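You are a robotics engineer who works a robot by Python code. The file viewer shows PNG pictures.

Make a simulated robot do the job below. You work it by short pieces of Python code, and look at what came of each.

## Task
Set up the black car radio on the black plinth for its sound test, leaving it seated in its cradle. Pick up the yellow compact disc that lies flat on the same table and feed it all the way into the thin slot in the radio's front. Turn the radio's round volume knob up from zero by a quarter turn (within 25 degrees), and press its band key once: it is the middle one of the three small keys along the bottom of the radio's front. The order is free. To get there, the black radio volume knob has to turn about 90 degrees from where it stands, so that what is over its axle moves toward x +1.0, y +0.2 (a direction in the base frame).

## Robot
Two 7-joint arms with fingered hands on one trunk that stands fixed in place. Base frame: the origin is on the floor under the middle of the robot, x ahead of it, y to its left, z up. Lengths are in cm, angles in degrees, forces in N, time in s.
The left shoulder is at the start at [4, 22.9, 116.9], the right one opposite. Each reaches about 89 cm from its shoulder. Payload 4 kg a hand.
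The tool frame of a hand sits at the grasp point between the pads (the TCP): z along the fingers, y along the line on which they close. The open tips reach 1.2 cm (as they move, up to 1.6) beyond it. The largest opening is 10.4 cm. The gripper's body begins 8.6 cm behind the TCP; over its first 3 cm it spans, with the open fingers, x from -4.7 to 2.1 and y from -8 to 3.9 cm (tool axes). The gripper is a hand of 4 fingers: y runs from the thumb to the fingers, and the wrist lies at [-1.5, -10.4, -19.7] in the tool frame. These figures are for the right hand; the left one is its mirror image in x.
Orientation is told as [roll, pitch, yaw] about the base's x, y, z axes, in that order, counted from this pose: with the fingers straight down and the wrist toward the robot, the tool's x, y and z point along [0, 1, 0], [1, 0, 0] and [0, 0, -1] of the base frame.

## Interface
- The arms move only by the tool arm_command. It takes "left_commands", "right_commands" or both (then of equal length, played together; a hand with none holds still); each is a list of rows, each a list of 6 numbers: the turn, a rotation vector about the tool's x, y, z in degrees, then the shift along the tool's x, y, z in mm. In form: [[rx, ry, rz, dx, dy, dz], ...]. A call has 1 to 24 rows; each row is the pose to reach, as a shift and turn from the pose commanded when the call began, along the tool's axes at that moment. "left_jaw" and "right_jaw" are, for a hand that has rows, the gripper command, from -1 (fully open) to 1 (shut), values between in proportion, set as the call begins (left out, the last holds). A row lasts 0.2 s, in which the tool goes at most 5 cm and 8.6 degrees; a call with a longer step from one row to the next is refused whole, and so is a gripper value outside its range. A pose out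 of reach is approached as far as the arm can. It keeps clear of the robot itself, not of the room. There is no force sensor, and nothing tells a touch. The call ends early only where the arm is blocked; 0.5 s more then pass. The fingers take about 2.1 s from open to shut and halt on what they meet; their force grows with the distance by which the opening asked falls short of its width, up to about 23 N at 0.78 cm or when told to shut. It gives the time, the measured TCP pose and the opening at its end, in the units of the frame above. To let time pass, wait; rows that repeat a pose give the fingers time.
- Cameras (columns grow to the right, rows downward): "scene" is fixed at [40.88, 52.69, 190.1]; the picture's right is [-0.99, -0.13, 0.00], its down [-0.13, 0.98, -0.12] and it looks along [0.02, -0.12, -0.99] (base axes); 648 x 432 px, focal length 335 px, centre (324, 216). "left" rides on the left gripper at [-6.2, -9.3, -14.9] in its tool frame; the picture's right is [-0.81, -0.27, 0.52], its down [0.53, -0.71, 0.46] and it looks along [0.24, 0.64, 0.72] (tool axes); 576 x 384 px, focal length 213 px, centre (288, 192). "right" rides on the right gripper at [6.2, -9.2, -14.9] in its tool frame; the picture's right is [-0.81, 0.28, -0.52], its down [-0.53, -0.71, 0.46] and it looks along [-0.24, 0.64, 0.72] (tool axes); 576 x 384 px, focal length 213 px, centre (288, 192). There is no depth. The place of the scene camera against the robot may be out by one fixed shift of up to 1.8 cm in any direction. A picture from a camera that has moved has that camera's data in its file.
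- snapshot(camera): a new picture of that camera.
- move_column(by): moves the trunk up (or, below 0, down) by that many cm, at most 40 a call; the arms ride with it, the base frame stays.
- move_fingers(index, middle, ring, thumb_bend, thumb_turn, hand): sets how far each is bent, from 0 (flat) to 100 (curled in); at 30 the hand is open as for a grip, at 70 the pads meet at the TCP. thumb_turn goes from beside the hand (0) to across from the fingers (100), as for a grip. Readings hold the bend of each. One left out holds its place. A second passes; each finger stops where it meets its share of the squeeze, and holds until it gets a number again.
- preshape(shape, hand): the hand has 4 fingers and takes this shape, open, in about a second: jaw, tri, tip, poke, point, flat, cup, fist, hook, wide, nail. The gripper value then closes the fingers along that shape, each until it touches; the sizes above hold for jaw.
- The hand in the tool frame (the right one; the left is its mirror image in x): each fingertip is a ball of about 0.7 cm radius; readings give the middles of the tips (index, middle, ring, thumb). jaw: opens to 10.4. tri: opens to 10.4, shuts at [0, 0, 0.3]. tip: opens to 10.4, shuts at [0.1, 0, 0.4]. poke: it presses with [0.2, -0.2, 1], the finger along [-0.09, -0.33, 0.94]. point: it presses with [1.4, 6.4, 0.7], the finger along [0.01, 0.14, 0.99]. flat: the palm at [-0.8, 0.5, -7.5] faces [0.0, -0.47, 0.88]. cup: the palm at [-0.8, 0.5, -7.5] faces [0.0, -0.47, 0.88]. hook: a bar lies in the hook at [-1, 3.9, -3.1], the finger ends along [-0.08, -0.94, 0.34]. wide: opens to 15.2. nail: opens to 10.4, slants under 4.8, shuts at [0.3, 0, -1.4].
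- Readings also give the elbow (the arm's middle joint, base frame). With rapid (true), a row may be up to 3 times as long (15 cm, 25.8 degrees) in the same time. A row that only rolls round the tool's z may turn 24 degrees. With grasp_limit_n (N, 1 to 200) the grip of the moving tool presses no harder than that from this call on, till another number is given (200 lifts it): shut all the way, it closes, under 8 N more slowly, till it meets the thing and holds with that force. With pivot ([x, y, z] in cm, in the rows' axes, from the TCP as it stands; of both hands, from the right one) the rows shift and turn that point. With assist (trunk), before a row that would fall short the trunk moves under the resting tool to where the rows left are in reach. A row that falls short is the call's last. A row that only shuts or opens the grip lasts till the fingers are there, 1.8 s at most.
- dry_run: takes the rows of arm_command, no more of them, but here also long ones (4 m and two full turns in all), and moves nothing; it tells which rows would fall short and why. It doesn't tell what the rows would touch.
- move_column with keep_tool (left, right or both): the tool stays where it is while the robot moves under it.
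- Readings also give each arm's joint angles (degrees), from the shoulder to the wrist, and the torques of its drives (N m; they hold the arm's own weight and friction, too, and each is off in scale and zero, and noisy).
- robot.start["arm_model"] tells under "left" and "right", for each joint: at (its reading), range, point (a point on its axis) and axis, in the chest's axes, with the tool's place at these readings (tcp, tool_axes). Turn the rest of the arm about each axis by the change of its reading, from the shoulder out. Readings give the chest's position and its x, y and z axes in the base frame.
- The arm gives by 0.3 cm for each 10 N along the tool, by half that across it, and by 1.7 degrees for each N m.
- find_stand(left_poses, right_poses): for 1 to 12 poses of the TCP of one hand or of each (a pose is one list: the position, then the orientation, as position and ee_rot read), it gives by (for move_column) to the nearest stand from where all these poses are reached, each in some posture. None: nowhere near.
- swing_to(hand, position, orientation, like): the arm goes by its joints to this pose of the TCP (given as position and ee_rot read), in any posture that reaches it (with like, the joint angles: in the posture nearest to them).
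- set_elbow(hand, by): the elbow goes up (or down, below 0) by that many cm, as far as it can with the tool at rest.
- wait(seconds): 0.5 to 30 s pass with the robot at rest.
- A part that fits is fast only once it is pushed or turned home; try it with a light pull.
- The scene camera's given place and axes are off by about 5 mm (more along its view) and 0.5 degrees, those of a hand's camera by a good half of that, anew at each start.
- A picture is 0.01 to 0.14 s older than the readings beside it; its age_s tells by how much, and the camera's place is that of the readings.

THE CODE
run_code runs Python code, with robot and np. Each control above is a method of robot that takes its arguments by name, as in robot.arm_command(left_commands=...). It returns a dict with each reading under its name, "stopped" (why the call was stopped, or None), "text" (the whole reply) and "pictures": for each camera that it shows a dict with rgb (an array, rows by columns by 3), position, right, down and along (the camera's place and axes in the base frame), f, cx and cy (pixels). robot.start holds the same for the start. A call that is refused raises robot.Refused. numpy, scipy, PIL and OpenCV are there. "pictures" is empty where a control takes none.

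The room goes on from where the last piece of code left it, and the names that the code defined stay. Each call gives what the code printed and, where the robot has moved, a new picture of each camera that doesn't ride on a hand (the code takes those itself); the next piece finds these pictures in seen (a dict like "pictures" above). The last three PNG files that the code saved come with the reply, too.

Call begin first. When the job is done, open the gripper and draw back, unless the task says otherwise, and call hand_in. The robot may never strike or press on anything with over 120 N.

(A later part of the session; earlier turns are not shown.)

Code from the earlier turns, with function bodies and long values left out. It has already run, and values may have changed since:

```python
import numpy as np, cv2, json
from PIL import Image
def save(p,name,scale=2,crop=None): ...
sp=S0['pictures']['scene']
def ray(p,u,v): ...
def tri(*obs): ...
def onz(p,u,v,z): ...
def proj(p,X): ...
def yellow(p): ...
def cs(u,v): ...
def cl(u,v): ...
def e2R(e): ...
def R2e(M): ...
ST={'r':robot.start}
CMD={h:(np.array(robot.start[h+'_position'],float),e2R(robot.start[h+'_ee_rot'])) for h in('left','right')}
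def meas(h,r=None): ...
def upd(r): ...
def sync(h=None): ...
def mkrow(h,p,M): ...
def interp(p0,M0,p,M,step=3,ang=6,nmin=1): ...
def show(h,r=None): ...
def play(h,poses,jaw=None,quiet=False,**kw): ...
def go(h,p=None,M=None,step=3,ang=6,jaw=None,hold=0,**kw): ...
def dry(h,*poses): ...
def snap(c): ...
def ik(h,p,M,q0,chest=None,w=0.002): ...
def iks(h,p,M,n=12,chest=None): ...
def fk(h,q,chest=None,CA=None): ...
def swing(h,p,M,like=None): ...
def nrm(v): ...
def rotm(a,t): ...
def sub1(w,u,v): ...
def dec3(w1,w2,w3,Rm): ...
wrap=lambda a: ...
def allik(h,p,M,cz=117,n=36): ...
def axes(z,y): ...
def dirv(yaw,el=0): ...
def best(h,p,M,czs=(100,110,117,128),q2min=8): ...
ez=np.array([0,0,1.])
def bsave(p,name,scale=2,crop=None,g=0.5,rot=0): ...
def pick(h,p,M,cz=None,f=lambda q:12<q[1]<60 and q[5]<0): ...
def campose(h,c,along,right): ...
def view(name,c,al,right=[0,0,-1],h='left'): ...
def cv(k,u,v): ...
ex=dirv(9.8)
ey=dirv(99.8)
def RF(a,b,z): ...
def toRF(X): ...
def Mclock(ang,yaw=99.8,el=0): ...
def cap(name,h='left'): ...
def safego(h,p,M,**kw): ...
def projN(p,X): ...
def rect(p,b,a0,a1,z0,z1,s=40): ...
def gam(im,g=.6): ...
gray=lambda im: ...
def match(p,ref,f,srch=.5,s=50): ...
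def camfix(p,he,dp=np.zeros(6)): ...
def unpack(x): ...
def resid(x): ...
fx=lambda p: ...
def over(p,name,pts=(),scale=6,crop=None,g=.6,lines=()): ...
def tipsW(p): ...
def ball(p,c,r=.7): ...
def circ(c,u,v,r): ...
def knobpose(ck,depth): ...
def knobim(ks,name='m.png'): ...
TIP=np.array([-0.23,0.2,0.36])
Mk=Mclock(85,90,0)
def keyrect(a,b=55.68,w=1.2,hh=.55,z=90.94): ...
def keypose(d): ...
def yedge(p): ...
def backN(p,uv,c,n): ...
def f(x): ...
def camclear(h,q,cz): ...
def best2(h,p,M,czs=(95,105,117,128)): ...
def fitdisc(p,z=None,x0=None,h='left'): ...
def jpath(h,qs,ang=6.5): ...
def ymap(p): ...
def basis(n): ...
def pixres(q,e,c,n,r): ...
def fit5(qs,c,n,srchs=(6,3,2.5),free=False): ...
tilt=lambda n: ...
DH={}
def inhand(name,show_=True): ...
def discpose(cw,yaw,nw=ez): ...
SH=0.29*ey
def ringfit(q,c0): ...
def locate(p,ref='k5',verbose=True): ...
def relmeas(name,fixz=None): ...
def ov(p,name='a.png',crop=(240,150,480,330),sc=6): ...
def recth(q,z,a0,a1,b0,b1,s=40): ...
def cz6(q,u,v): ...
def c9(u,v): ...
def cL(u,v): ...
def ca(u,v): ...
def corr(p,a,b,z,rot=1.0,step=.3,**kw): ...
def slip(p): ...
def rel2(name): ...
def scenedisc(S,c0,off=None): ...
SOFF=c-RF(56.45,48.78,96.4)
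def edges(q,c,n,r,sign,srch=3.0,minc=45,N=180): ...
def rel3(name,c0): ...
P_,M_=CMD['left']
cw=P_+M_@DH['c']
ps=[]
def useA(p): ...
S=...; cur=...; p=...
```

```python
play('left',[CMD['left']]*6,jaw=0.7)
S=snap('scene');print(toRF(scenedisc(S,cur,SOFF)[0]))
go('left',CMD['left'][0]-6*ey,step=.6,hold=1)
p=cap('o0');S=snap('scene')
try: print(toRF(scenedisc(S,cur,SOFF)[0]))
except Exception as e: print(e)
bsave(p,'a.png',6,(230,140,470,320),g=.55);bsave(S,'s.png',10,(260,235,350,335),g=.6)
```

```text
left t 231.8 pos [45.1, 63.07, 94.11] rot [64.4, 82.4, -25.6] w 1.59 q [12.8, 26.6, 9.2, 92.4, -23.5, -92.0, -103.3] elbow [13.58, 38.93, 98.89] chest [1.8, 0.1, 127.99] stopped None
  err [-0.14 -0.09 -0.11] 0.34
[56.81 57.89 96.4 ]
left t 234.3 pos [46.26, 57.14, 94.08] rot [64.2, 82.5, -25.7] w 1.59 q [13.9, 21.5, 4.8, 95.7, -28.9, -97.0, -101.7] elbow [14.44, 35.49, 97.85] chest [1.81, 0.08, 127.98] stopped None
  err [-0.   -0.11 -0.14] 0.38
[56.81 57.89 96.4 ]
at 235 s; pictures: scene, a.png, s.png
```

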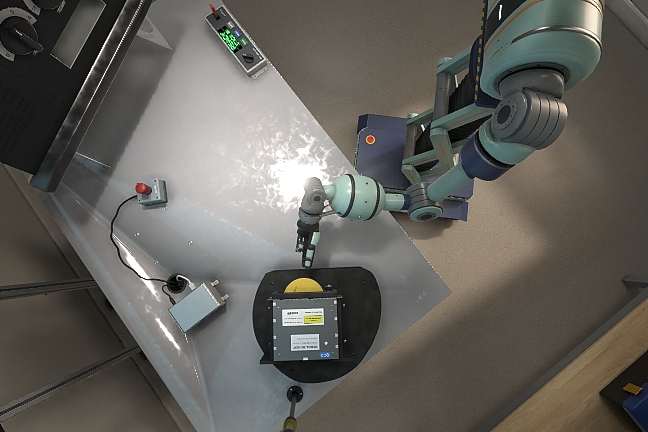

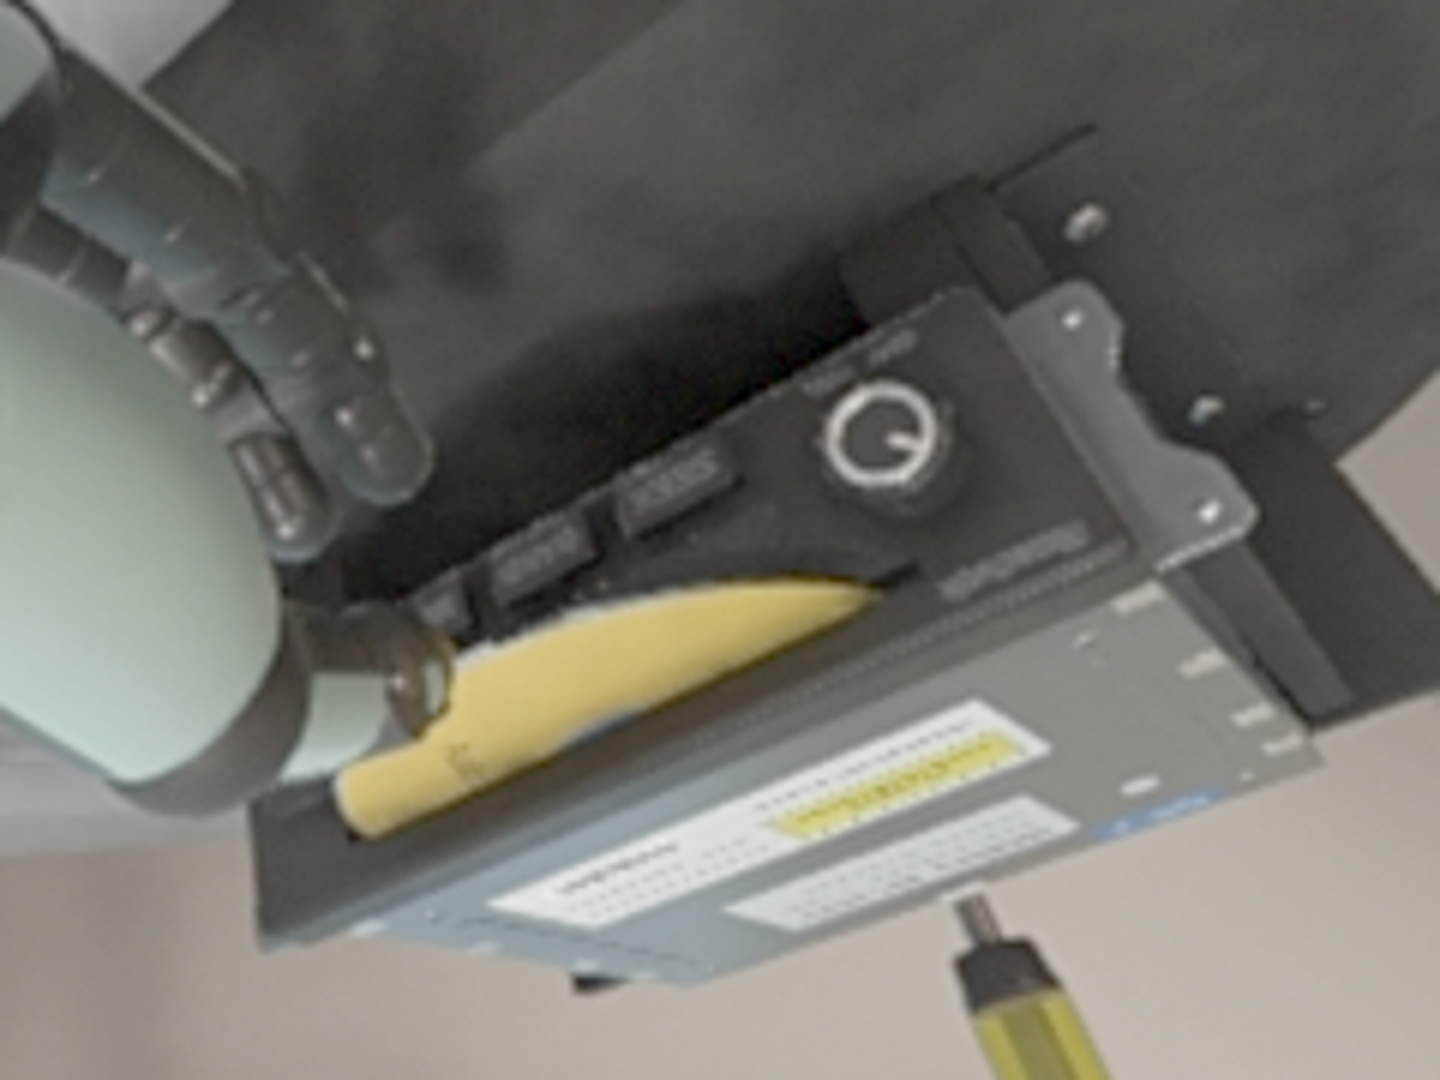

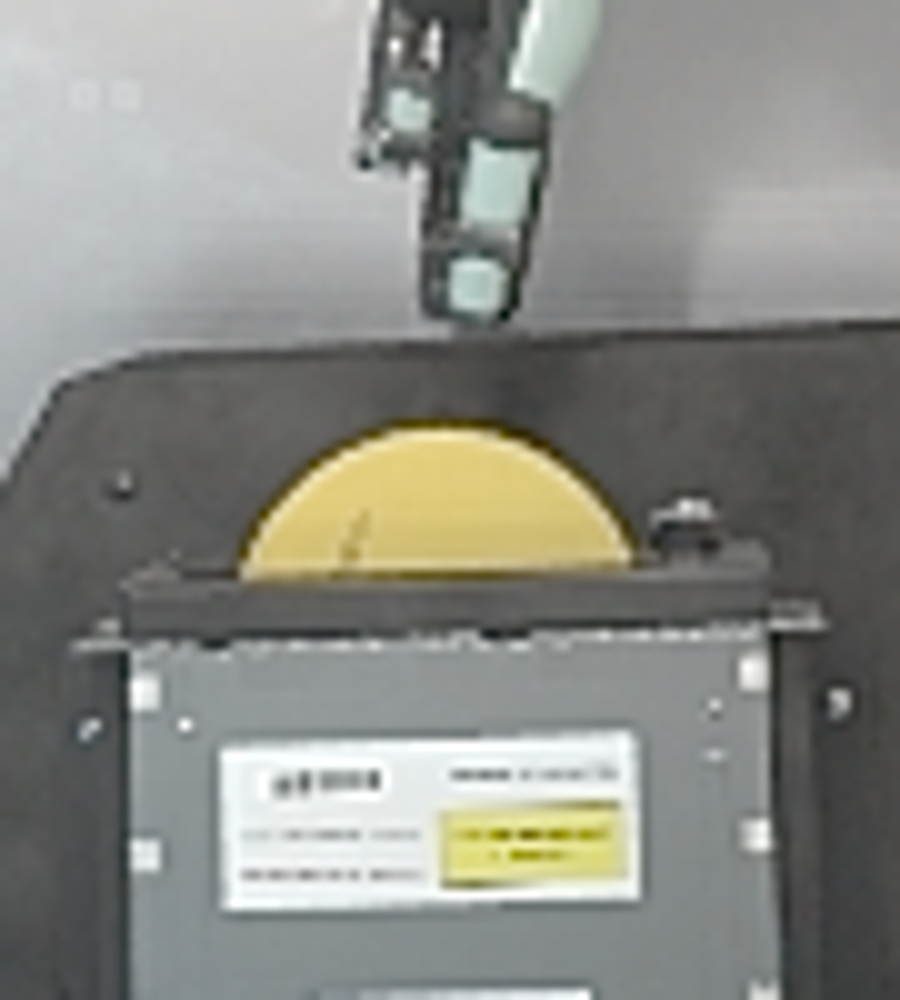

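```python
go('left',CMD['left'][0]-2.5*ey,step=1,quiet=True)
P_=CMD['left'][0]
safego('left',RF(56.5,45.5,94.5),Mclock(170,75,0),step=1,ang=6)
safego('left',RF(56.5,45.5,94.5),Mclock(130,75,0),step=1,ang=6)
safego('left',RF(56.5,45.5,94.5),Mk,step=1,ang=6)
r=upd(robot.preshape(shape='poke',hand='left'))
r=upd(robot.move_fingers(thumb_bend=100,thumb_turn=40,hand='left'));r=upd(robot.wait(seconds=3));print(r['left_bend'],r['left_fingertips'])
def pushpose(b,a=56.7,z=94.25): return RF(a,b,z)+SH-Mk@TIP,Mk
go('left',*pushpose(50.6),step=.8,hold=1)
p=cap('q0');q=locate(p,'k1');tw=[t-SH for t in tipsW(p)];print([toRF(t) for t in tw])
over(q,'a.png',[tw[0]],6,(220,150,440,330),g=.55,lines=[ball(q,tw[0]),circ(RF(56.75,57.9,94.25),ex,ey,6)])
S=snap('scene');bsave(S,'s.png',10,(260,235,350,335),g=.6)
```

```text
left t 237.1 pos [47.82, 54.38, 94.49] rot [89.1, 81.2, -15.9] w 1.59 q [6.8, 23.5, 1.5, 104.7, -25.4, -89.1, -104.9] elbow [10.74, 36.62, 97.19] chest [1.81, 0.1, 127.98] stopped None
  err [-0.11 -0.07 -0.01] 0.33
left t 238.9 pos [47.88, 54.45, 94.5] rot [89.8, 42.7, -15.3] w 1.59 q [-4.3, 17.5, 11.9, 111.7, -25.4, -59.4, -79.5] elbow [4.5, 33.81, 95.19] chest [1.72, -0.02, 128.0] stopped None
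  err [-0.05 -0.    0.  ] 0.23
left t 241.1 pos [47.95, 54.41, 94.61] rot [90.0, -5.2, -0.1] w 1.59 q [-3.9, 11.2, 9.5, 100.1, -75.6, -45.7, -2.7] elbow [4.74, 30.25, 94.19] chest [1.76, -0.05, 128.01] stopped None
  err [ 0.02 -0.04  0.11] 0.16
[69.0, 91.0, 95.0, 100.0, 92.0] [[-0.17, 0.37, 0.43], [0.91, -0.3, -4.34], [2.45, -0.72, -5.57], [-1.97, 3.24, -3.63]]
left t 248.7 pos [47.01, 59.57, 94.46] rot [90.0, -5.0, 0.0] w 3.79 q [-4.7, 15.6, 13.8, 97.6, -71.9, -41.9, -1.0] elbow [4.28, 32.85, 94.78] chest [1.74, 0.0, 128.01] stopped None
  err [ 0.02  0.13 -0.  ] 0.07
  loc  knob 0.79 seek 0.96 band 0.93 mute 0.93 eject 0.91 logo 0.86 vol 0.95 corr [-0.01 -0.   -0.07 -0.01  0.    0.13] res 0.17
[array([56.93, 50.73, 94.34]), array([55.37, 46.16, 95.36]), array([54.61, 45.05, 96.86]), array([59.21, 46.22, 92.8 ])]
at 249 s; pictures: scene, a.png, s.png
```

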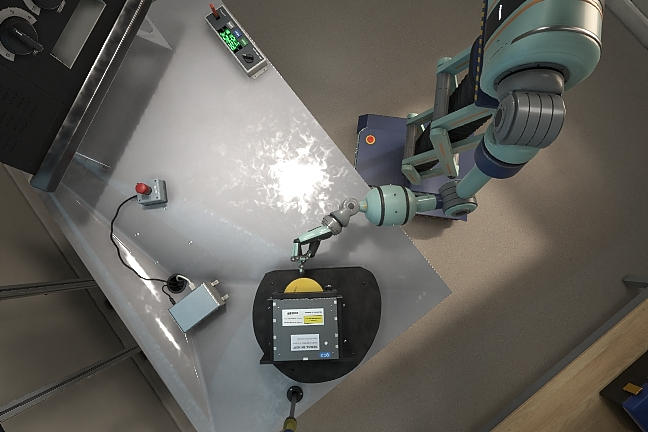

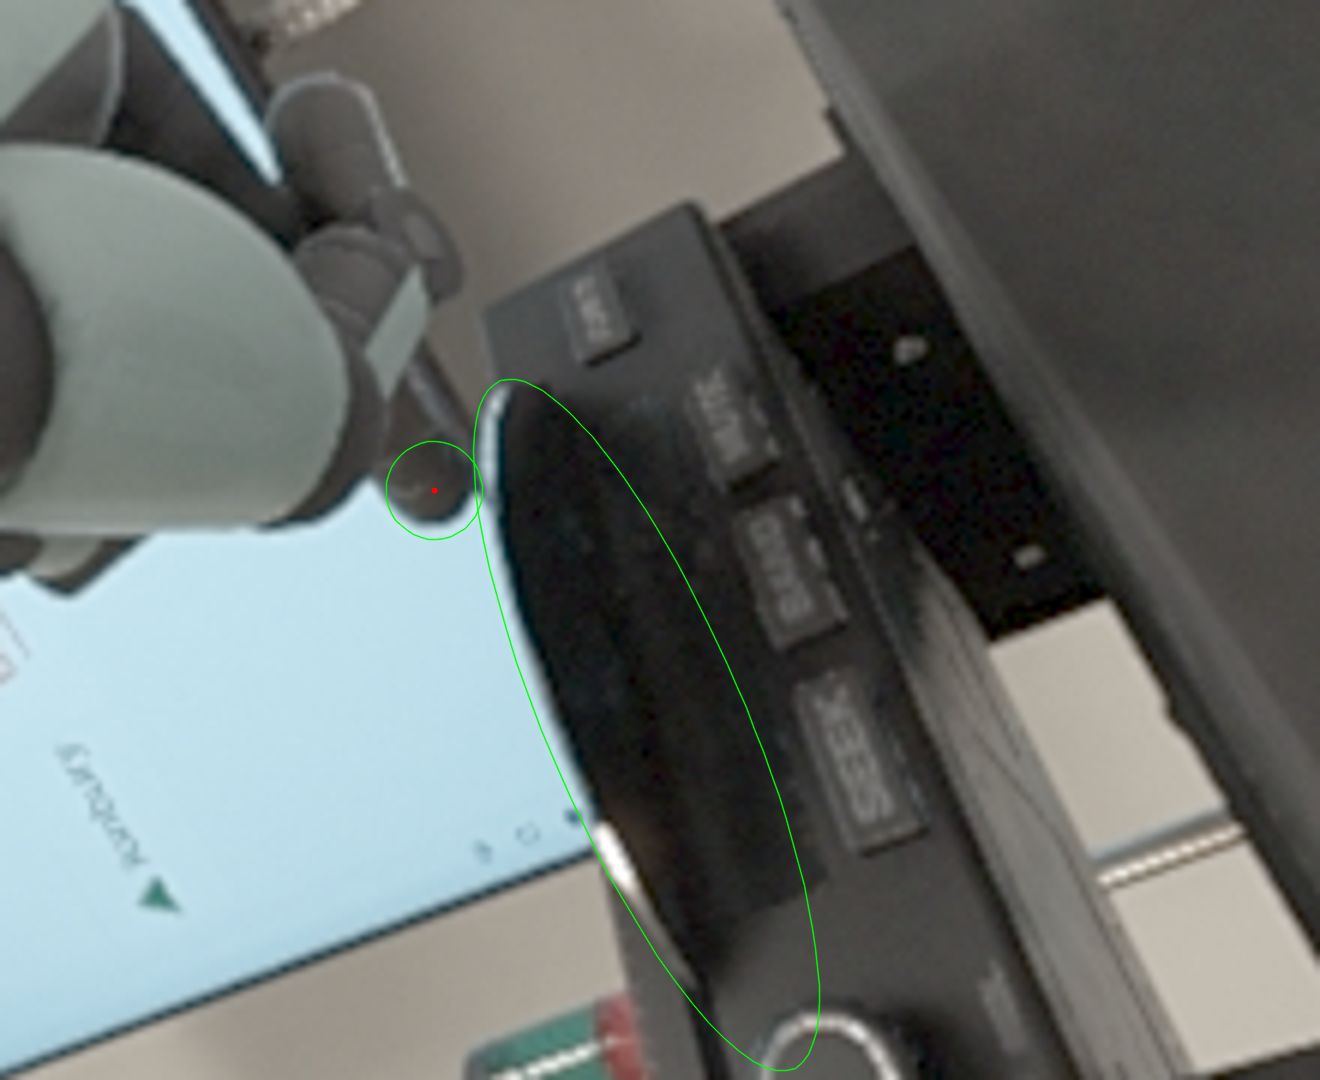

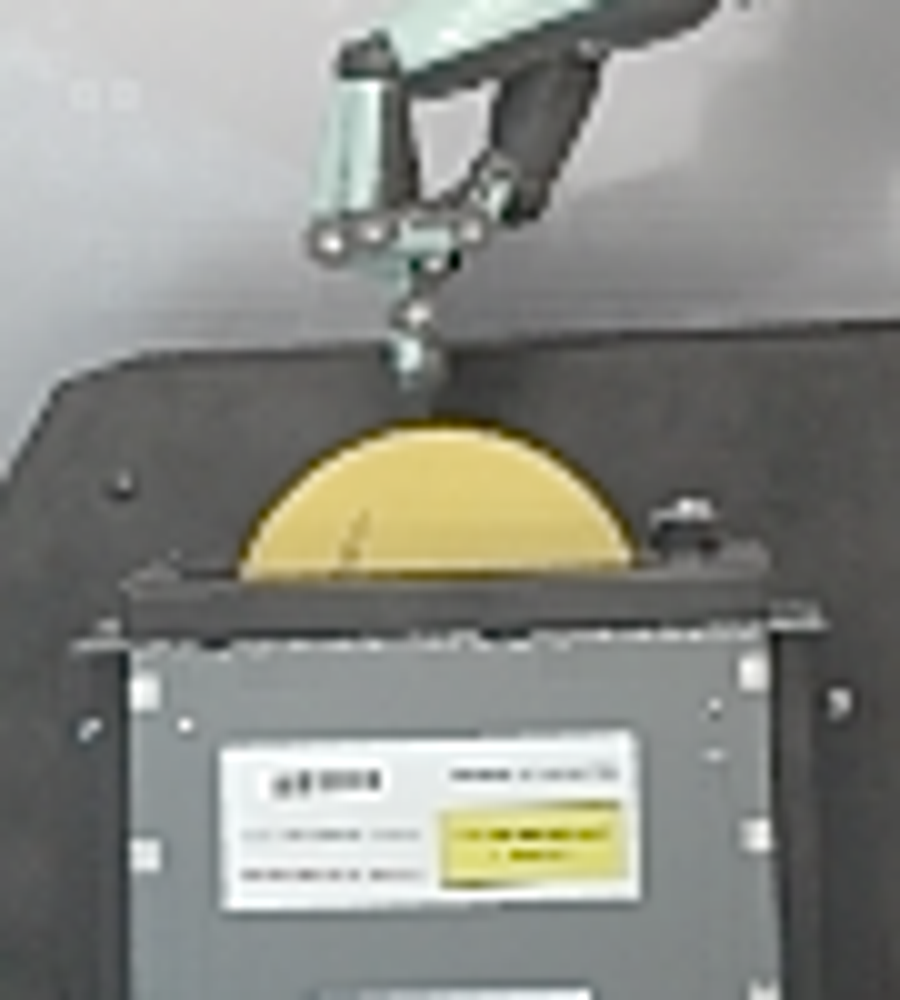

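```python
def look(name):
    p=cap(name);q=locate(p,'k1',False);tw=[t-SH for t in tipsW(p)];print('tip',toRF(tw[0]),'tq',ST['r']['left_joint torques'],ST['r']['left_bend'])
    over(q,'a.png',[tw[0]],7,(230,160,400,310),g=.55,lines=[np.array([RF(50.2,56.13,94.28),RF(52,56.13,94.28)])])
    S=snap('scene');p['S']=S;bsave(S,'s.png',10,(260,245,350,325),g=.6);return p
go('left',*pushpose(50.7,56.42,94.14),step=.3,quiet=True)
go('left',*pushpose(53.3,56.42,94.14),step=.25,quiet=True)
p=look('q1')
```

```text
tip [56.54 53.29 94.11] tq [5.9, 9.0, 3.07, 6.11, -0.56, -0.22, 0.07] [69.0, 91.0, 95.0, 100.0, 92.0]
at 253 s; pictures: scene, a.png, s.png
```

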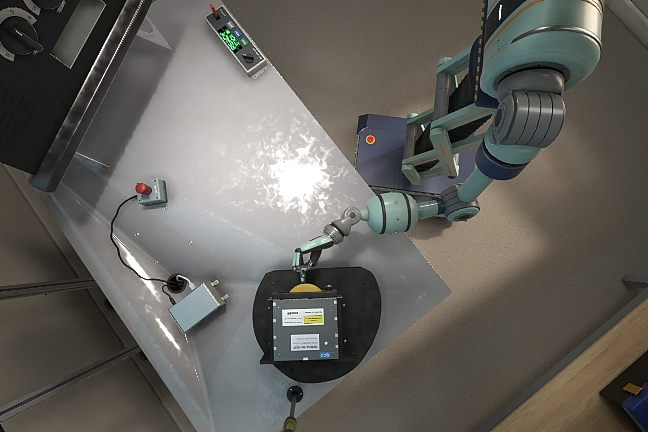

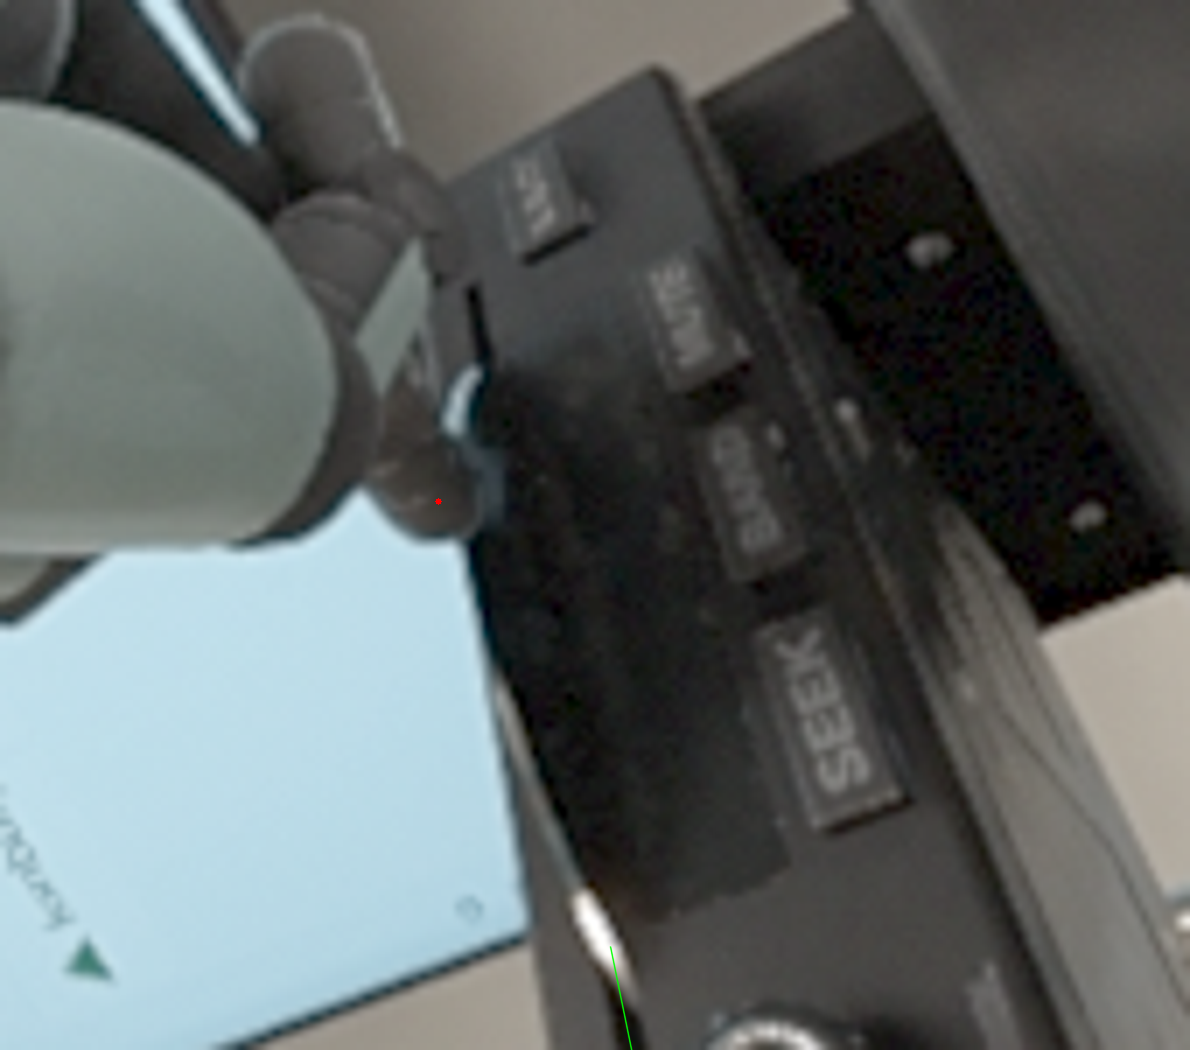

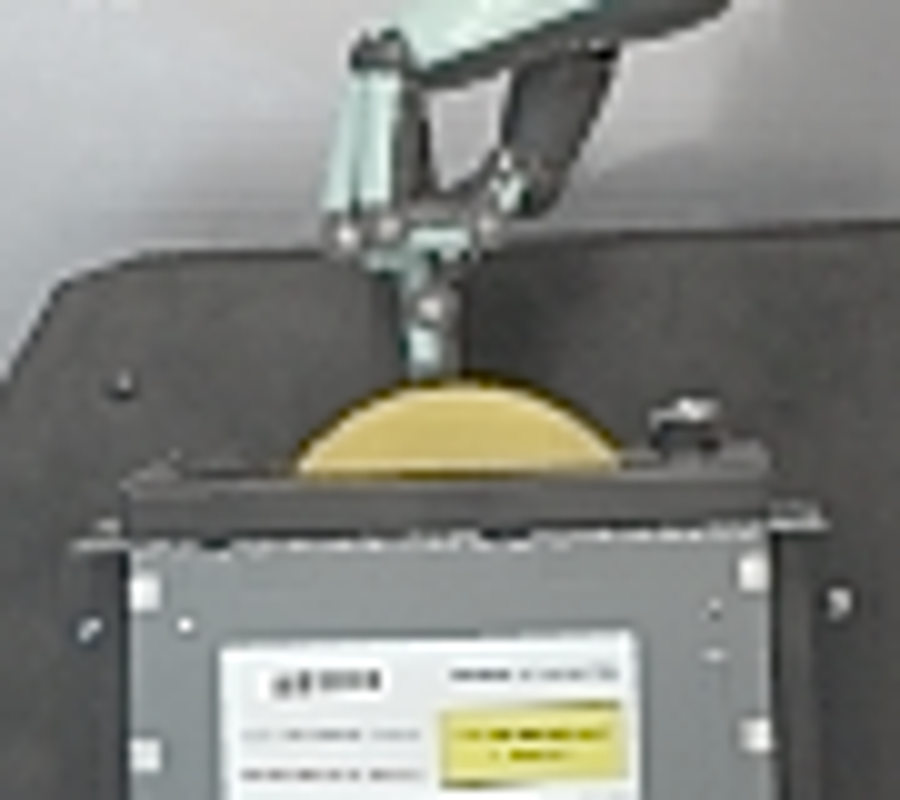

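```python
go('left',*pushpose(52.5,56.42,94.14),step=.3,quiet=True)
go('left',*pushpose(52.5,56.2,94.27),step=.3,quiet=True)
p=look('q2');Image.open('a.png').save('b.png')
go('left',*pushpose(54.7,56.2,94.27),step=.25,quiet=True)
p=look('q3')
```

```text
tip [56.44 52.59 94.41] tq [6.15, 8.37, 2.4, 6.62, -0.59, 0.01, 0.08] [69.0, 91.0, 95.0, 100.0, 92.0]
tip [56.2  54.62 94.36] tq [5.58, 9.12, 3.34, 6.34, -0.56, -0.21, 0.05] [69.0, 91.0, 95.0, 100.0, 92.0]
at 258 s; pictures: scene, b.png, a.png, s.png
```

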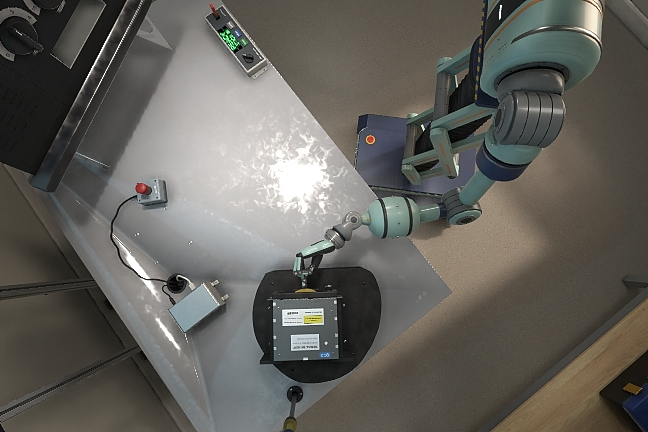

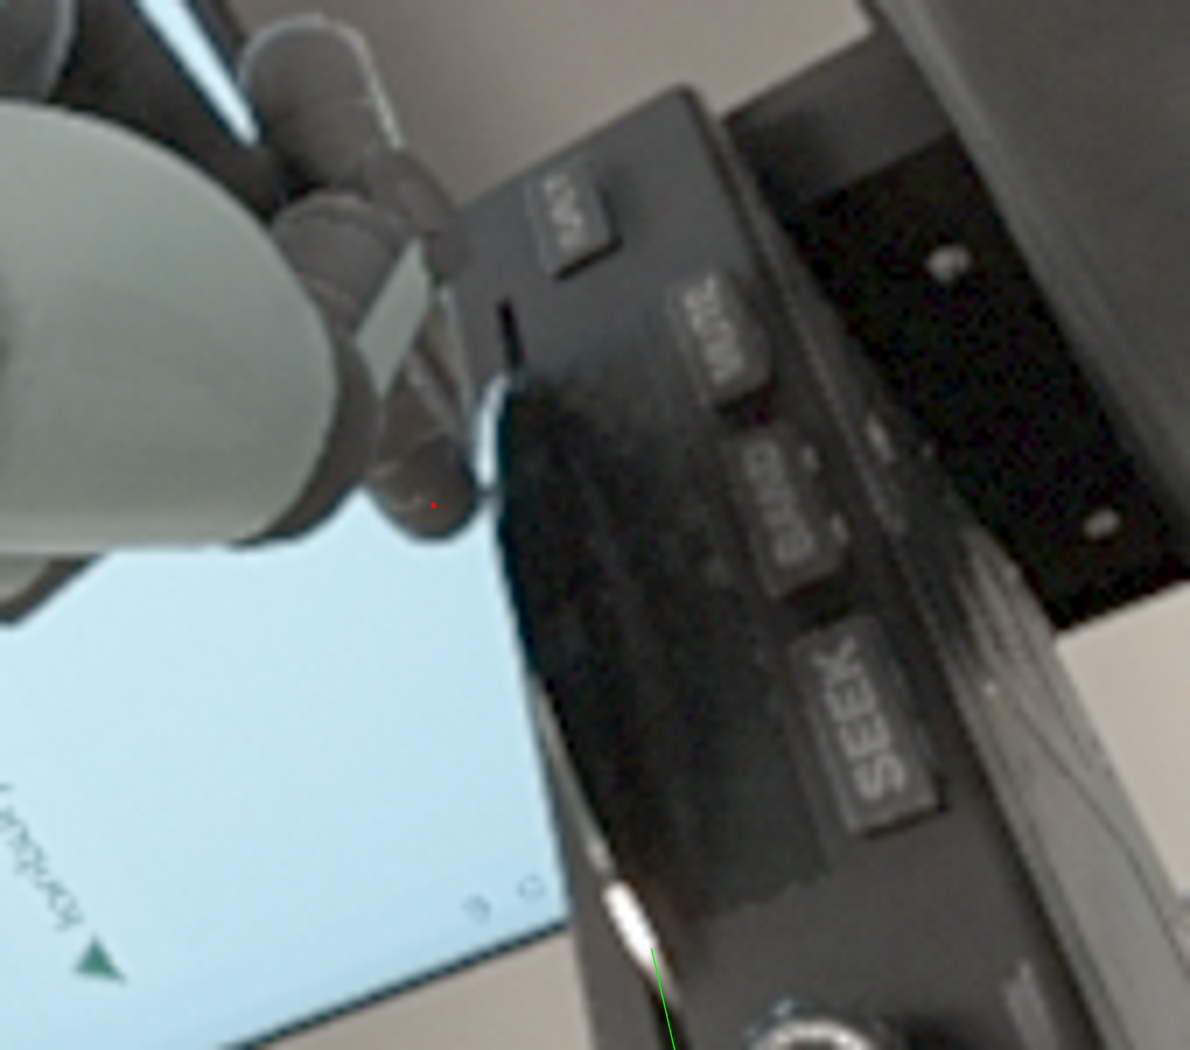

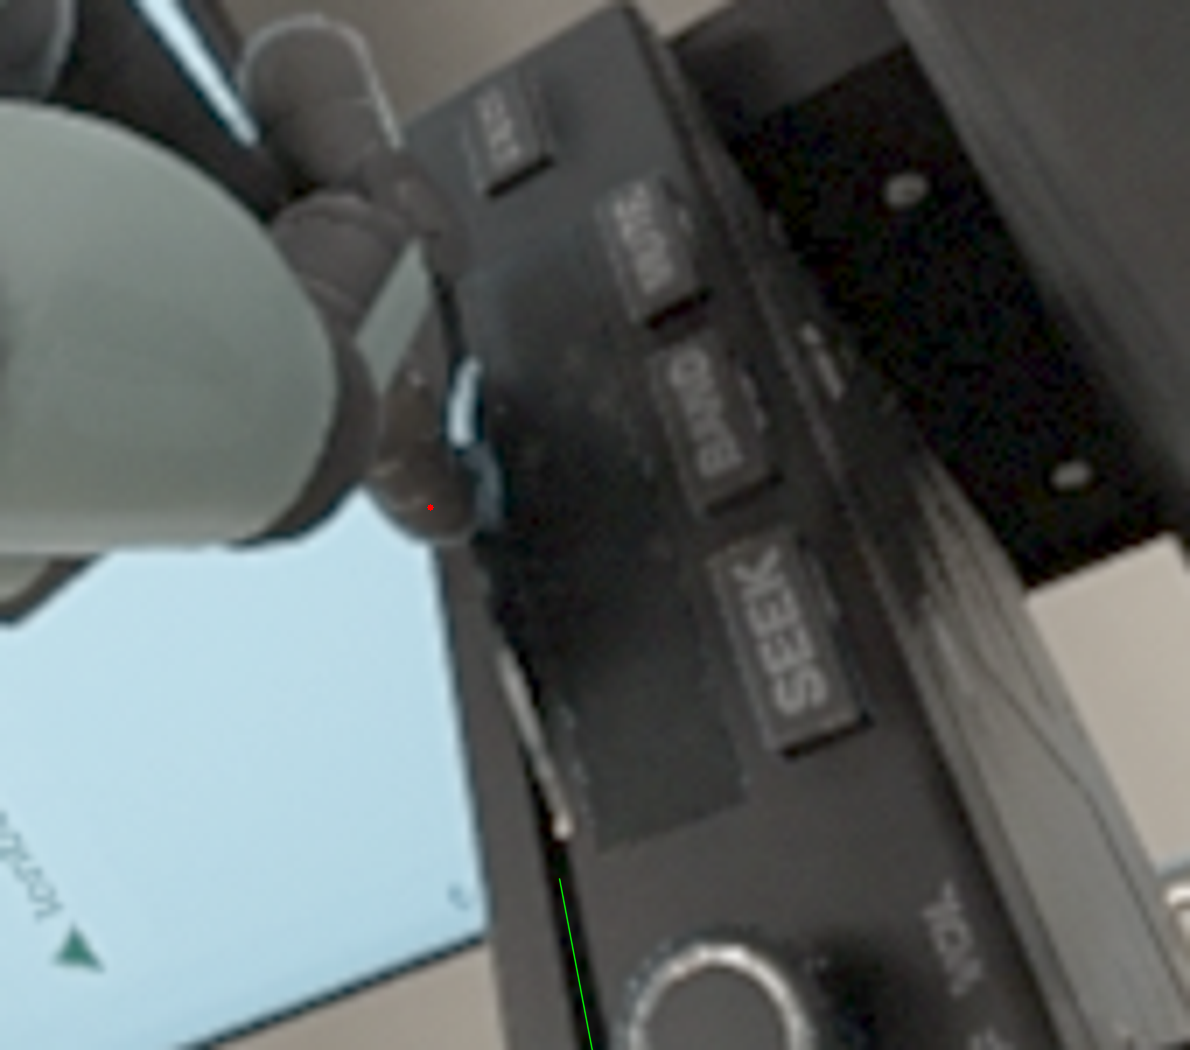

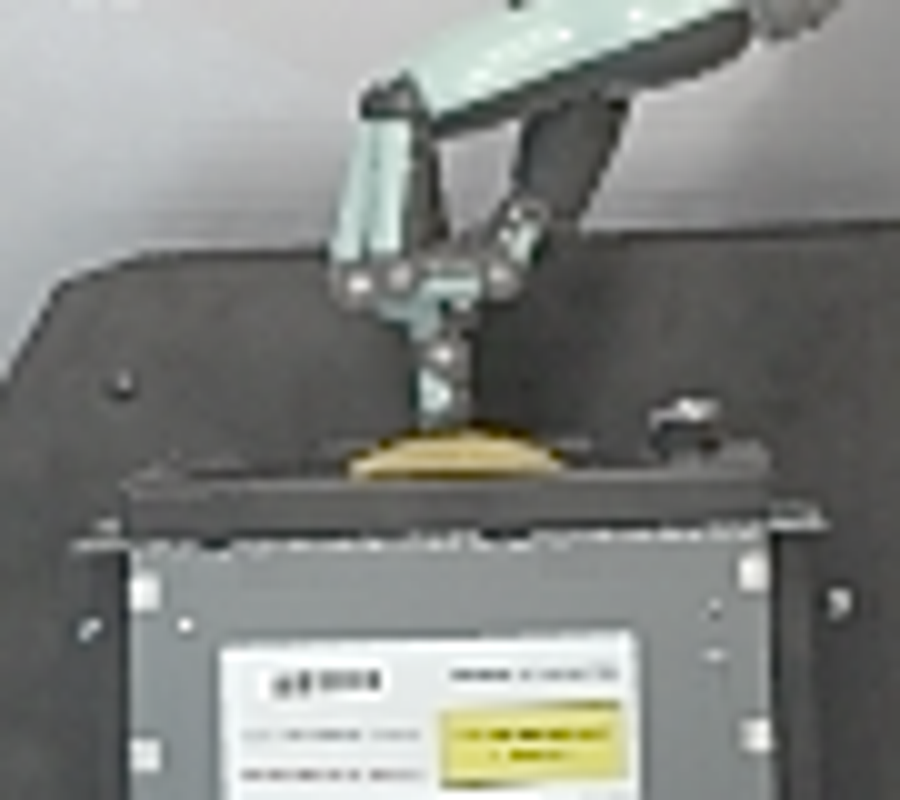

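```python
go('left',*pushpose(55.5,56.15,94.2),step=.15,quiet=True)
p=look('q4')
go('left',*pushpose(55.9,56.15,94.2),step=.1,quiet=True)
p=look('q5');Image.open('a.png').save('b.png')
go('left',*pushpose(52.0,56.15,94.2),step=.5,quiet=True)
p=look('q6')
```

```text
tip [56.29 55.53 94.27] tq [5.96, 10.23, 3.47, 6.51, -0.58, -0.22, 0.02] [69.0, 91.0, 95.0, 100.0, 92.0]
tip [56.19 55.52 94.37] tq [5.29, 11.9, 6.18, 5.64, -0.68, -1.01, -0.04] [69.0, 91.0, 95.0, 100.0, 92.0]
tip [56.35 52.03 94.23] tq [6.0, 8.61, 2.48, 6.71, -0.56, 0.09, 0.06] [69.0, 91.0, 95.0, 100.0, 92.0]
at 264 s; pictures: scene, b.png, a.png, s.png
```

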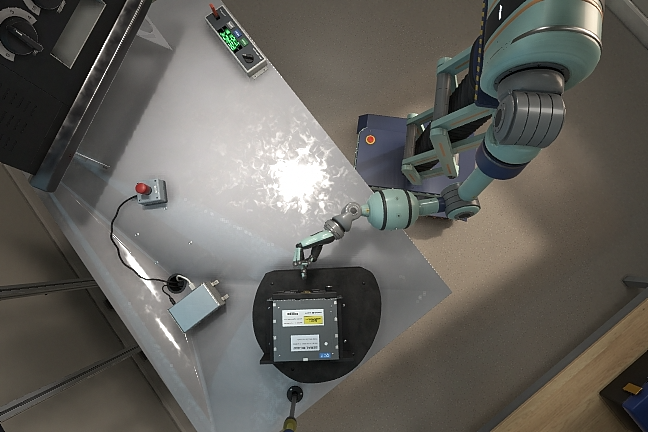

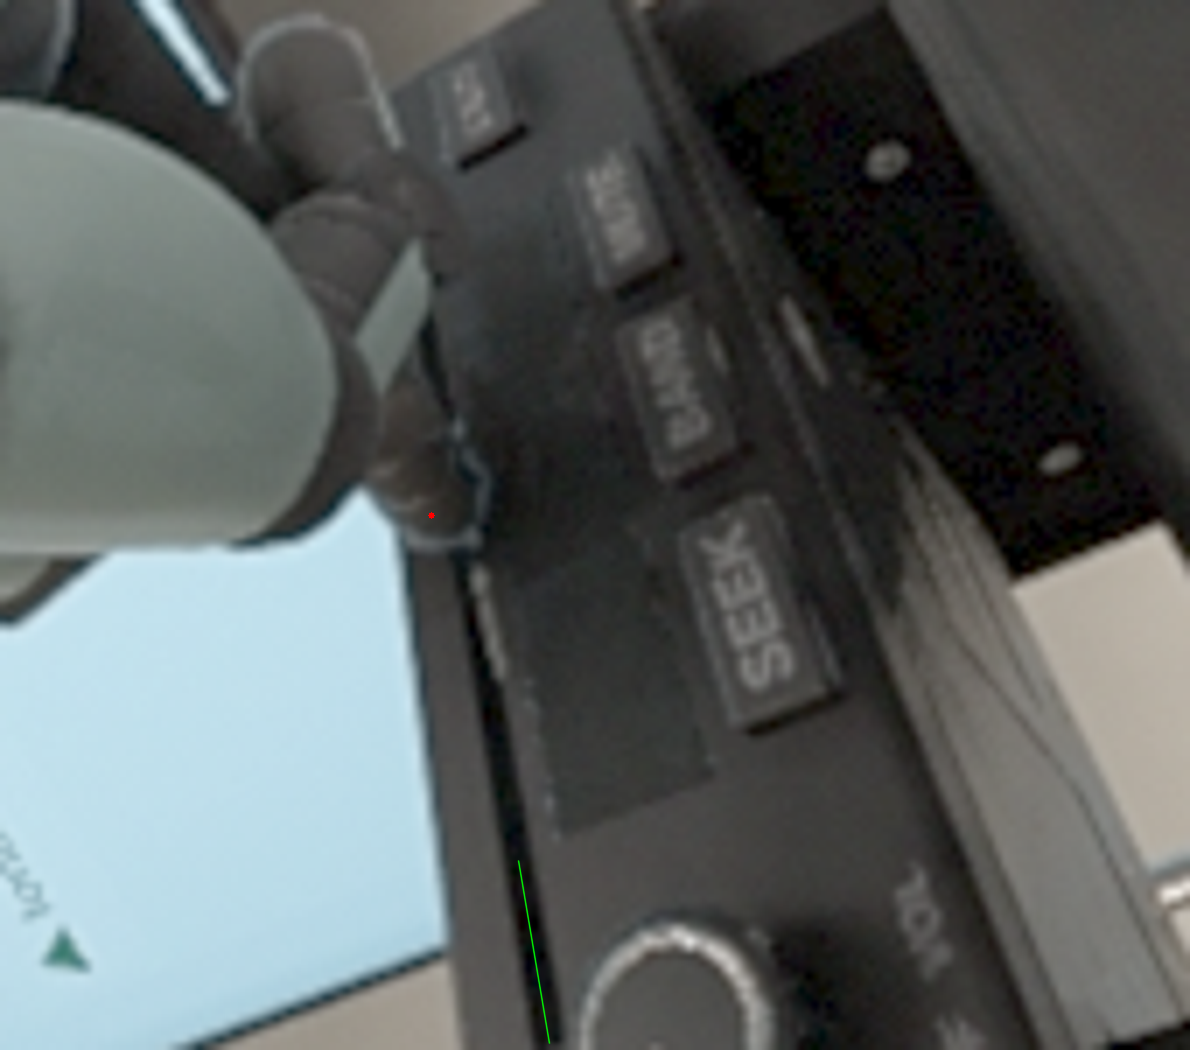

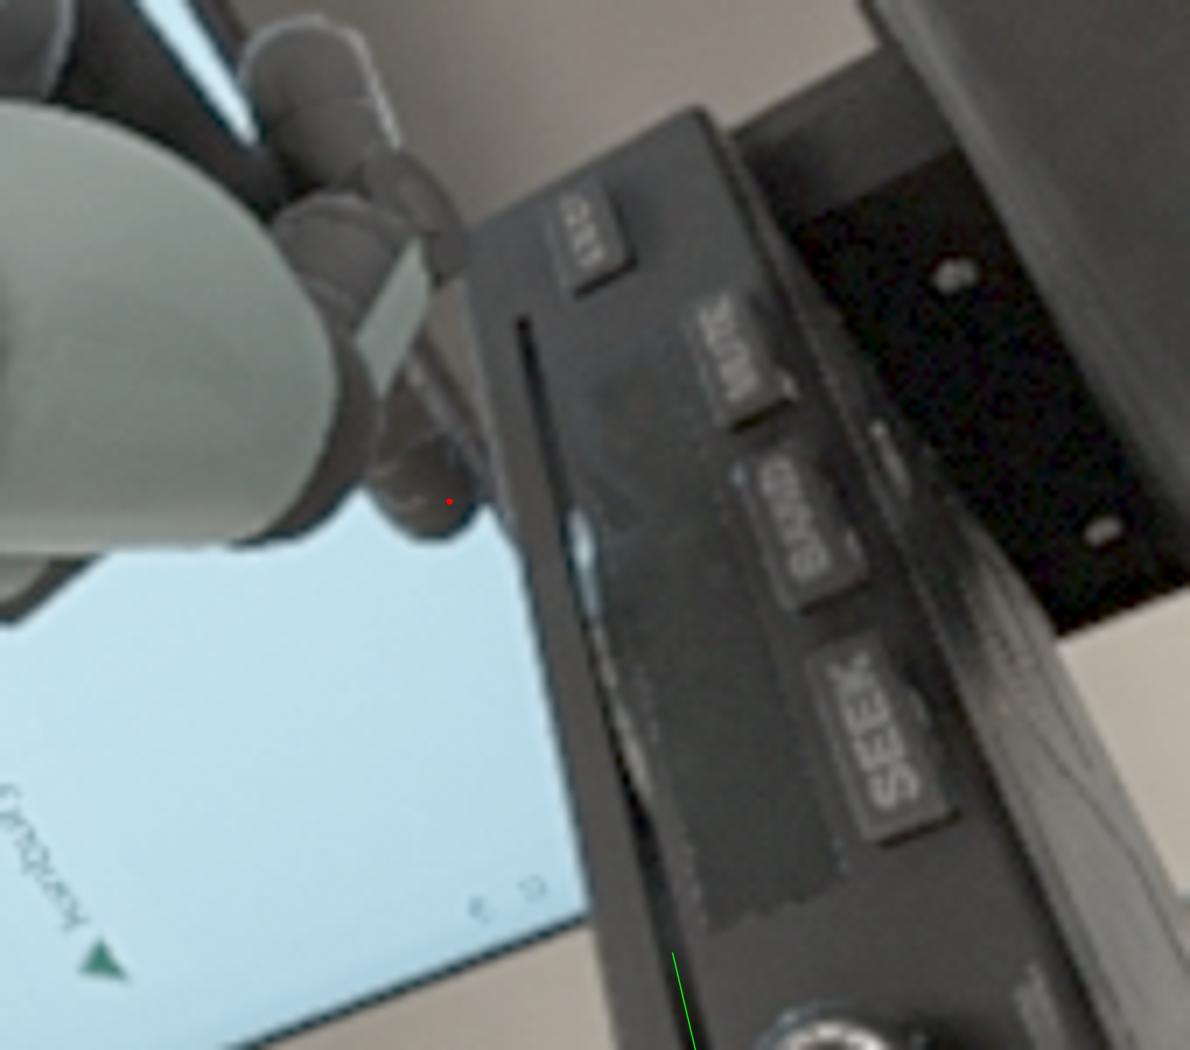

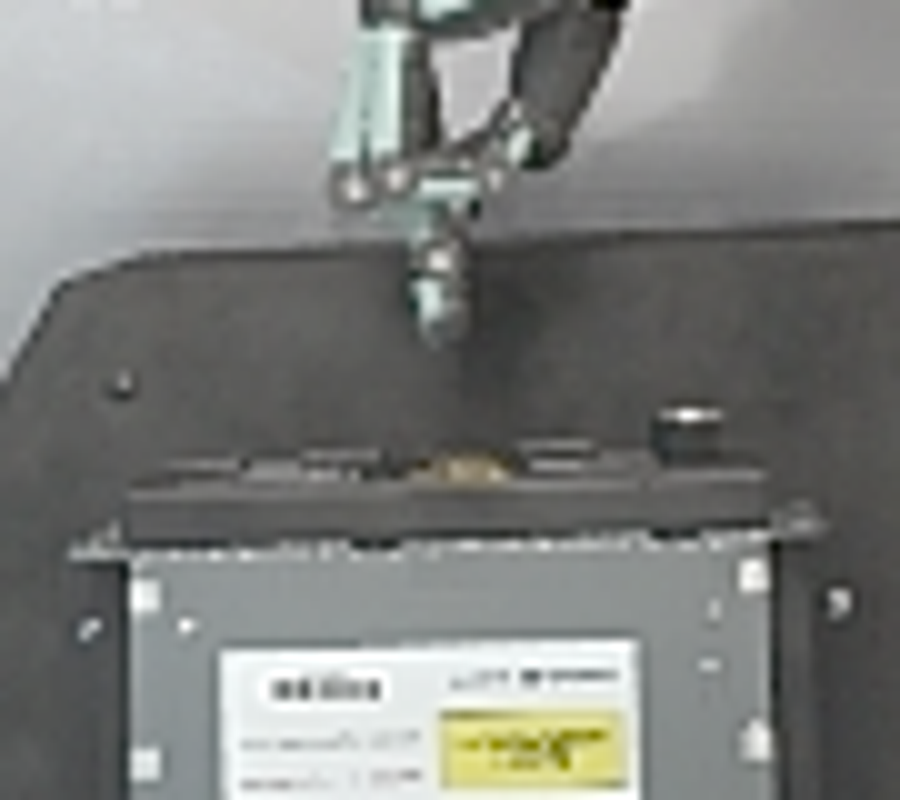

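```python
S4=snap('scene');a_=gray(sp['rgb']);b_=gray(S4['rgb']);sh=cv2.phaseCorrelate(a_[303:358,275:337],b_[303:358,275:337]);print(sh)
SH=sh[0][1]*0.283*ey;print(SH@ey)
go('left',CMD['left'][0]-4*ey,step=1.5,quiet=True)
go('left',CMD['left'][0]+10*ez,step=2,quiet=True)
pv,Mv=campose('left',RF(53,45,103.5),dirv(88,0),[0,0,-1]);print(toRF(pv))
safego('left',pv,Mv,step=1.5,ang=6,hold=1)
p=cap('t0');q=locate(p,'a')
Image.fromarray(gam(recth(q,94.2,51,62,54.5,57.5,120),.6)).save('m.png')
bsave(p,'a.png',6,(370,80,576,300),g=.6)
```

```text
((0.017229540023517842, 1.510764501130918), 0.9349939525127411)
0.42754635382004974
[ 53.32  63.74 103.51]
left t 269.5 pos [41.79, 71.89, 103.54] rot [57.6, -16.1, 40.2] w 3.79 q [20.3, 16.5, 34.1, 96.4, -50.4, -64.9, -12.6] elbow [17.42, 34.19, 98.39] chest [1.76, 0.06, 128.04] stopped None
  err [0.1  0.01 0.03] 0.11
  loc  knob 0.82 seek 0.95 band 0.97 mute 0.97 eject 0.97 logo 0.85 slotR 0.95 corr [ 0.04  0.07 -0.07 -0.17  0.03 -0.12] res 0.18
at 270 s; pictures: scene, m.png, a.png
```

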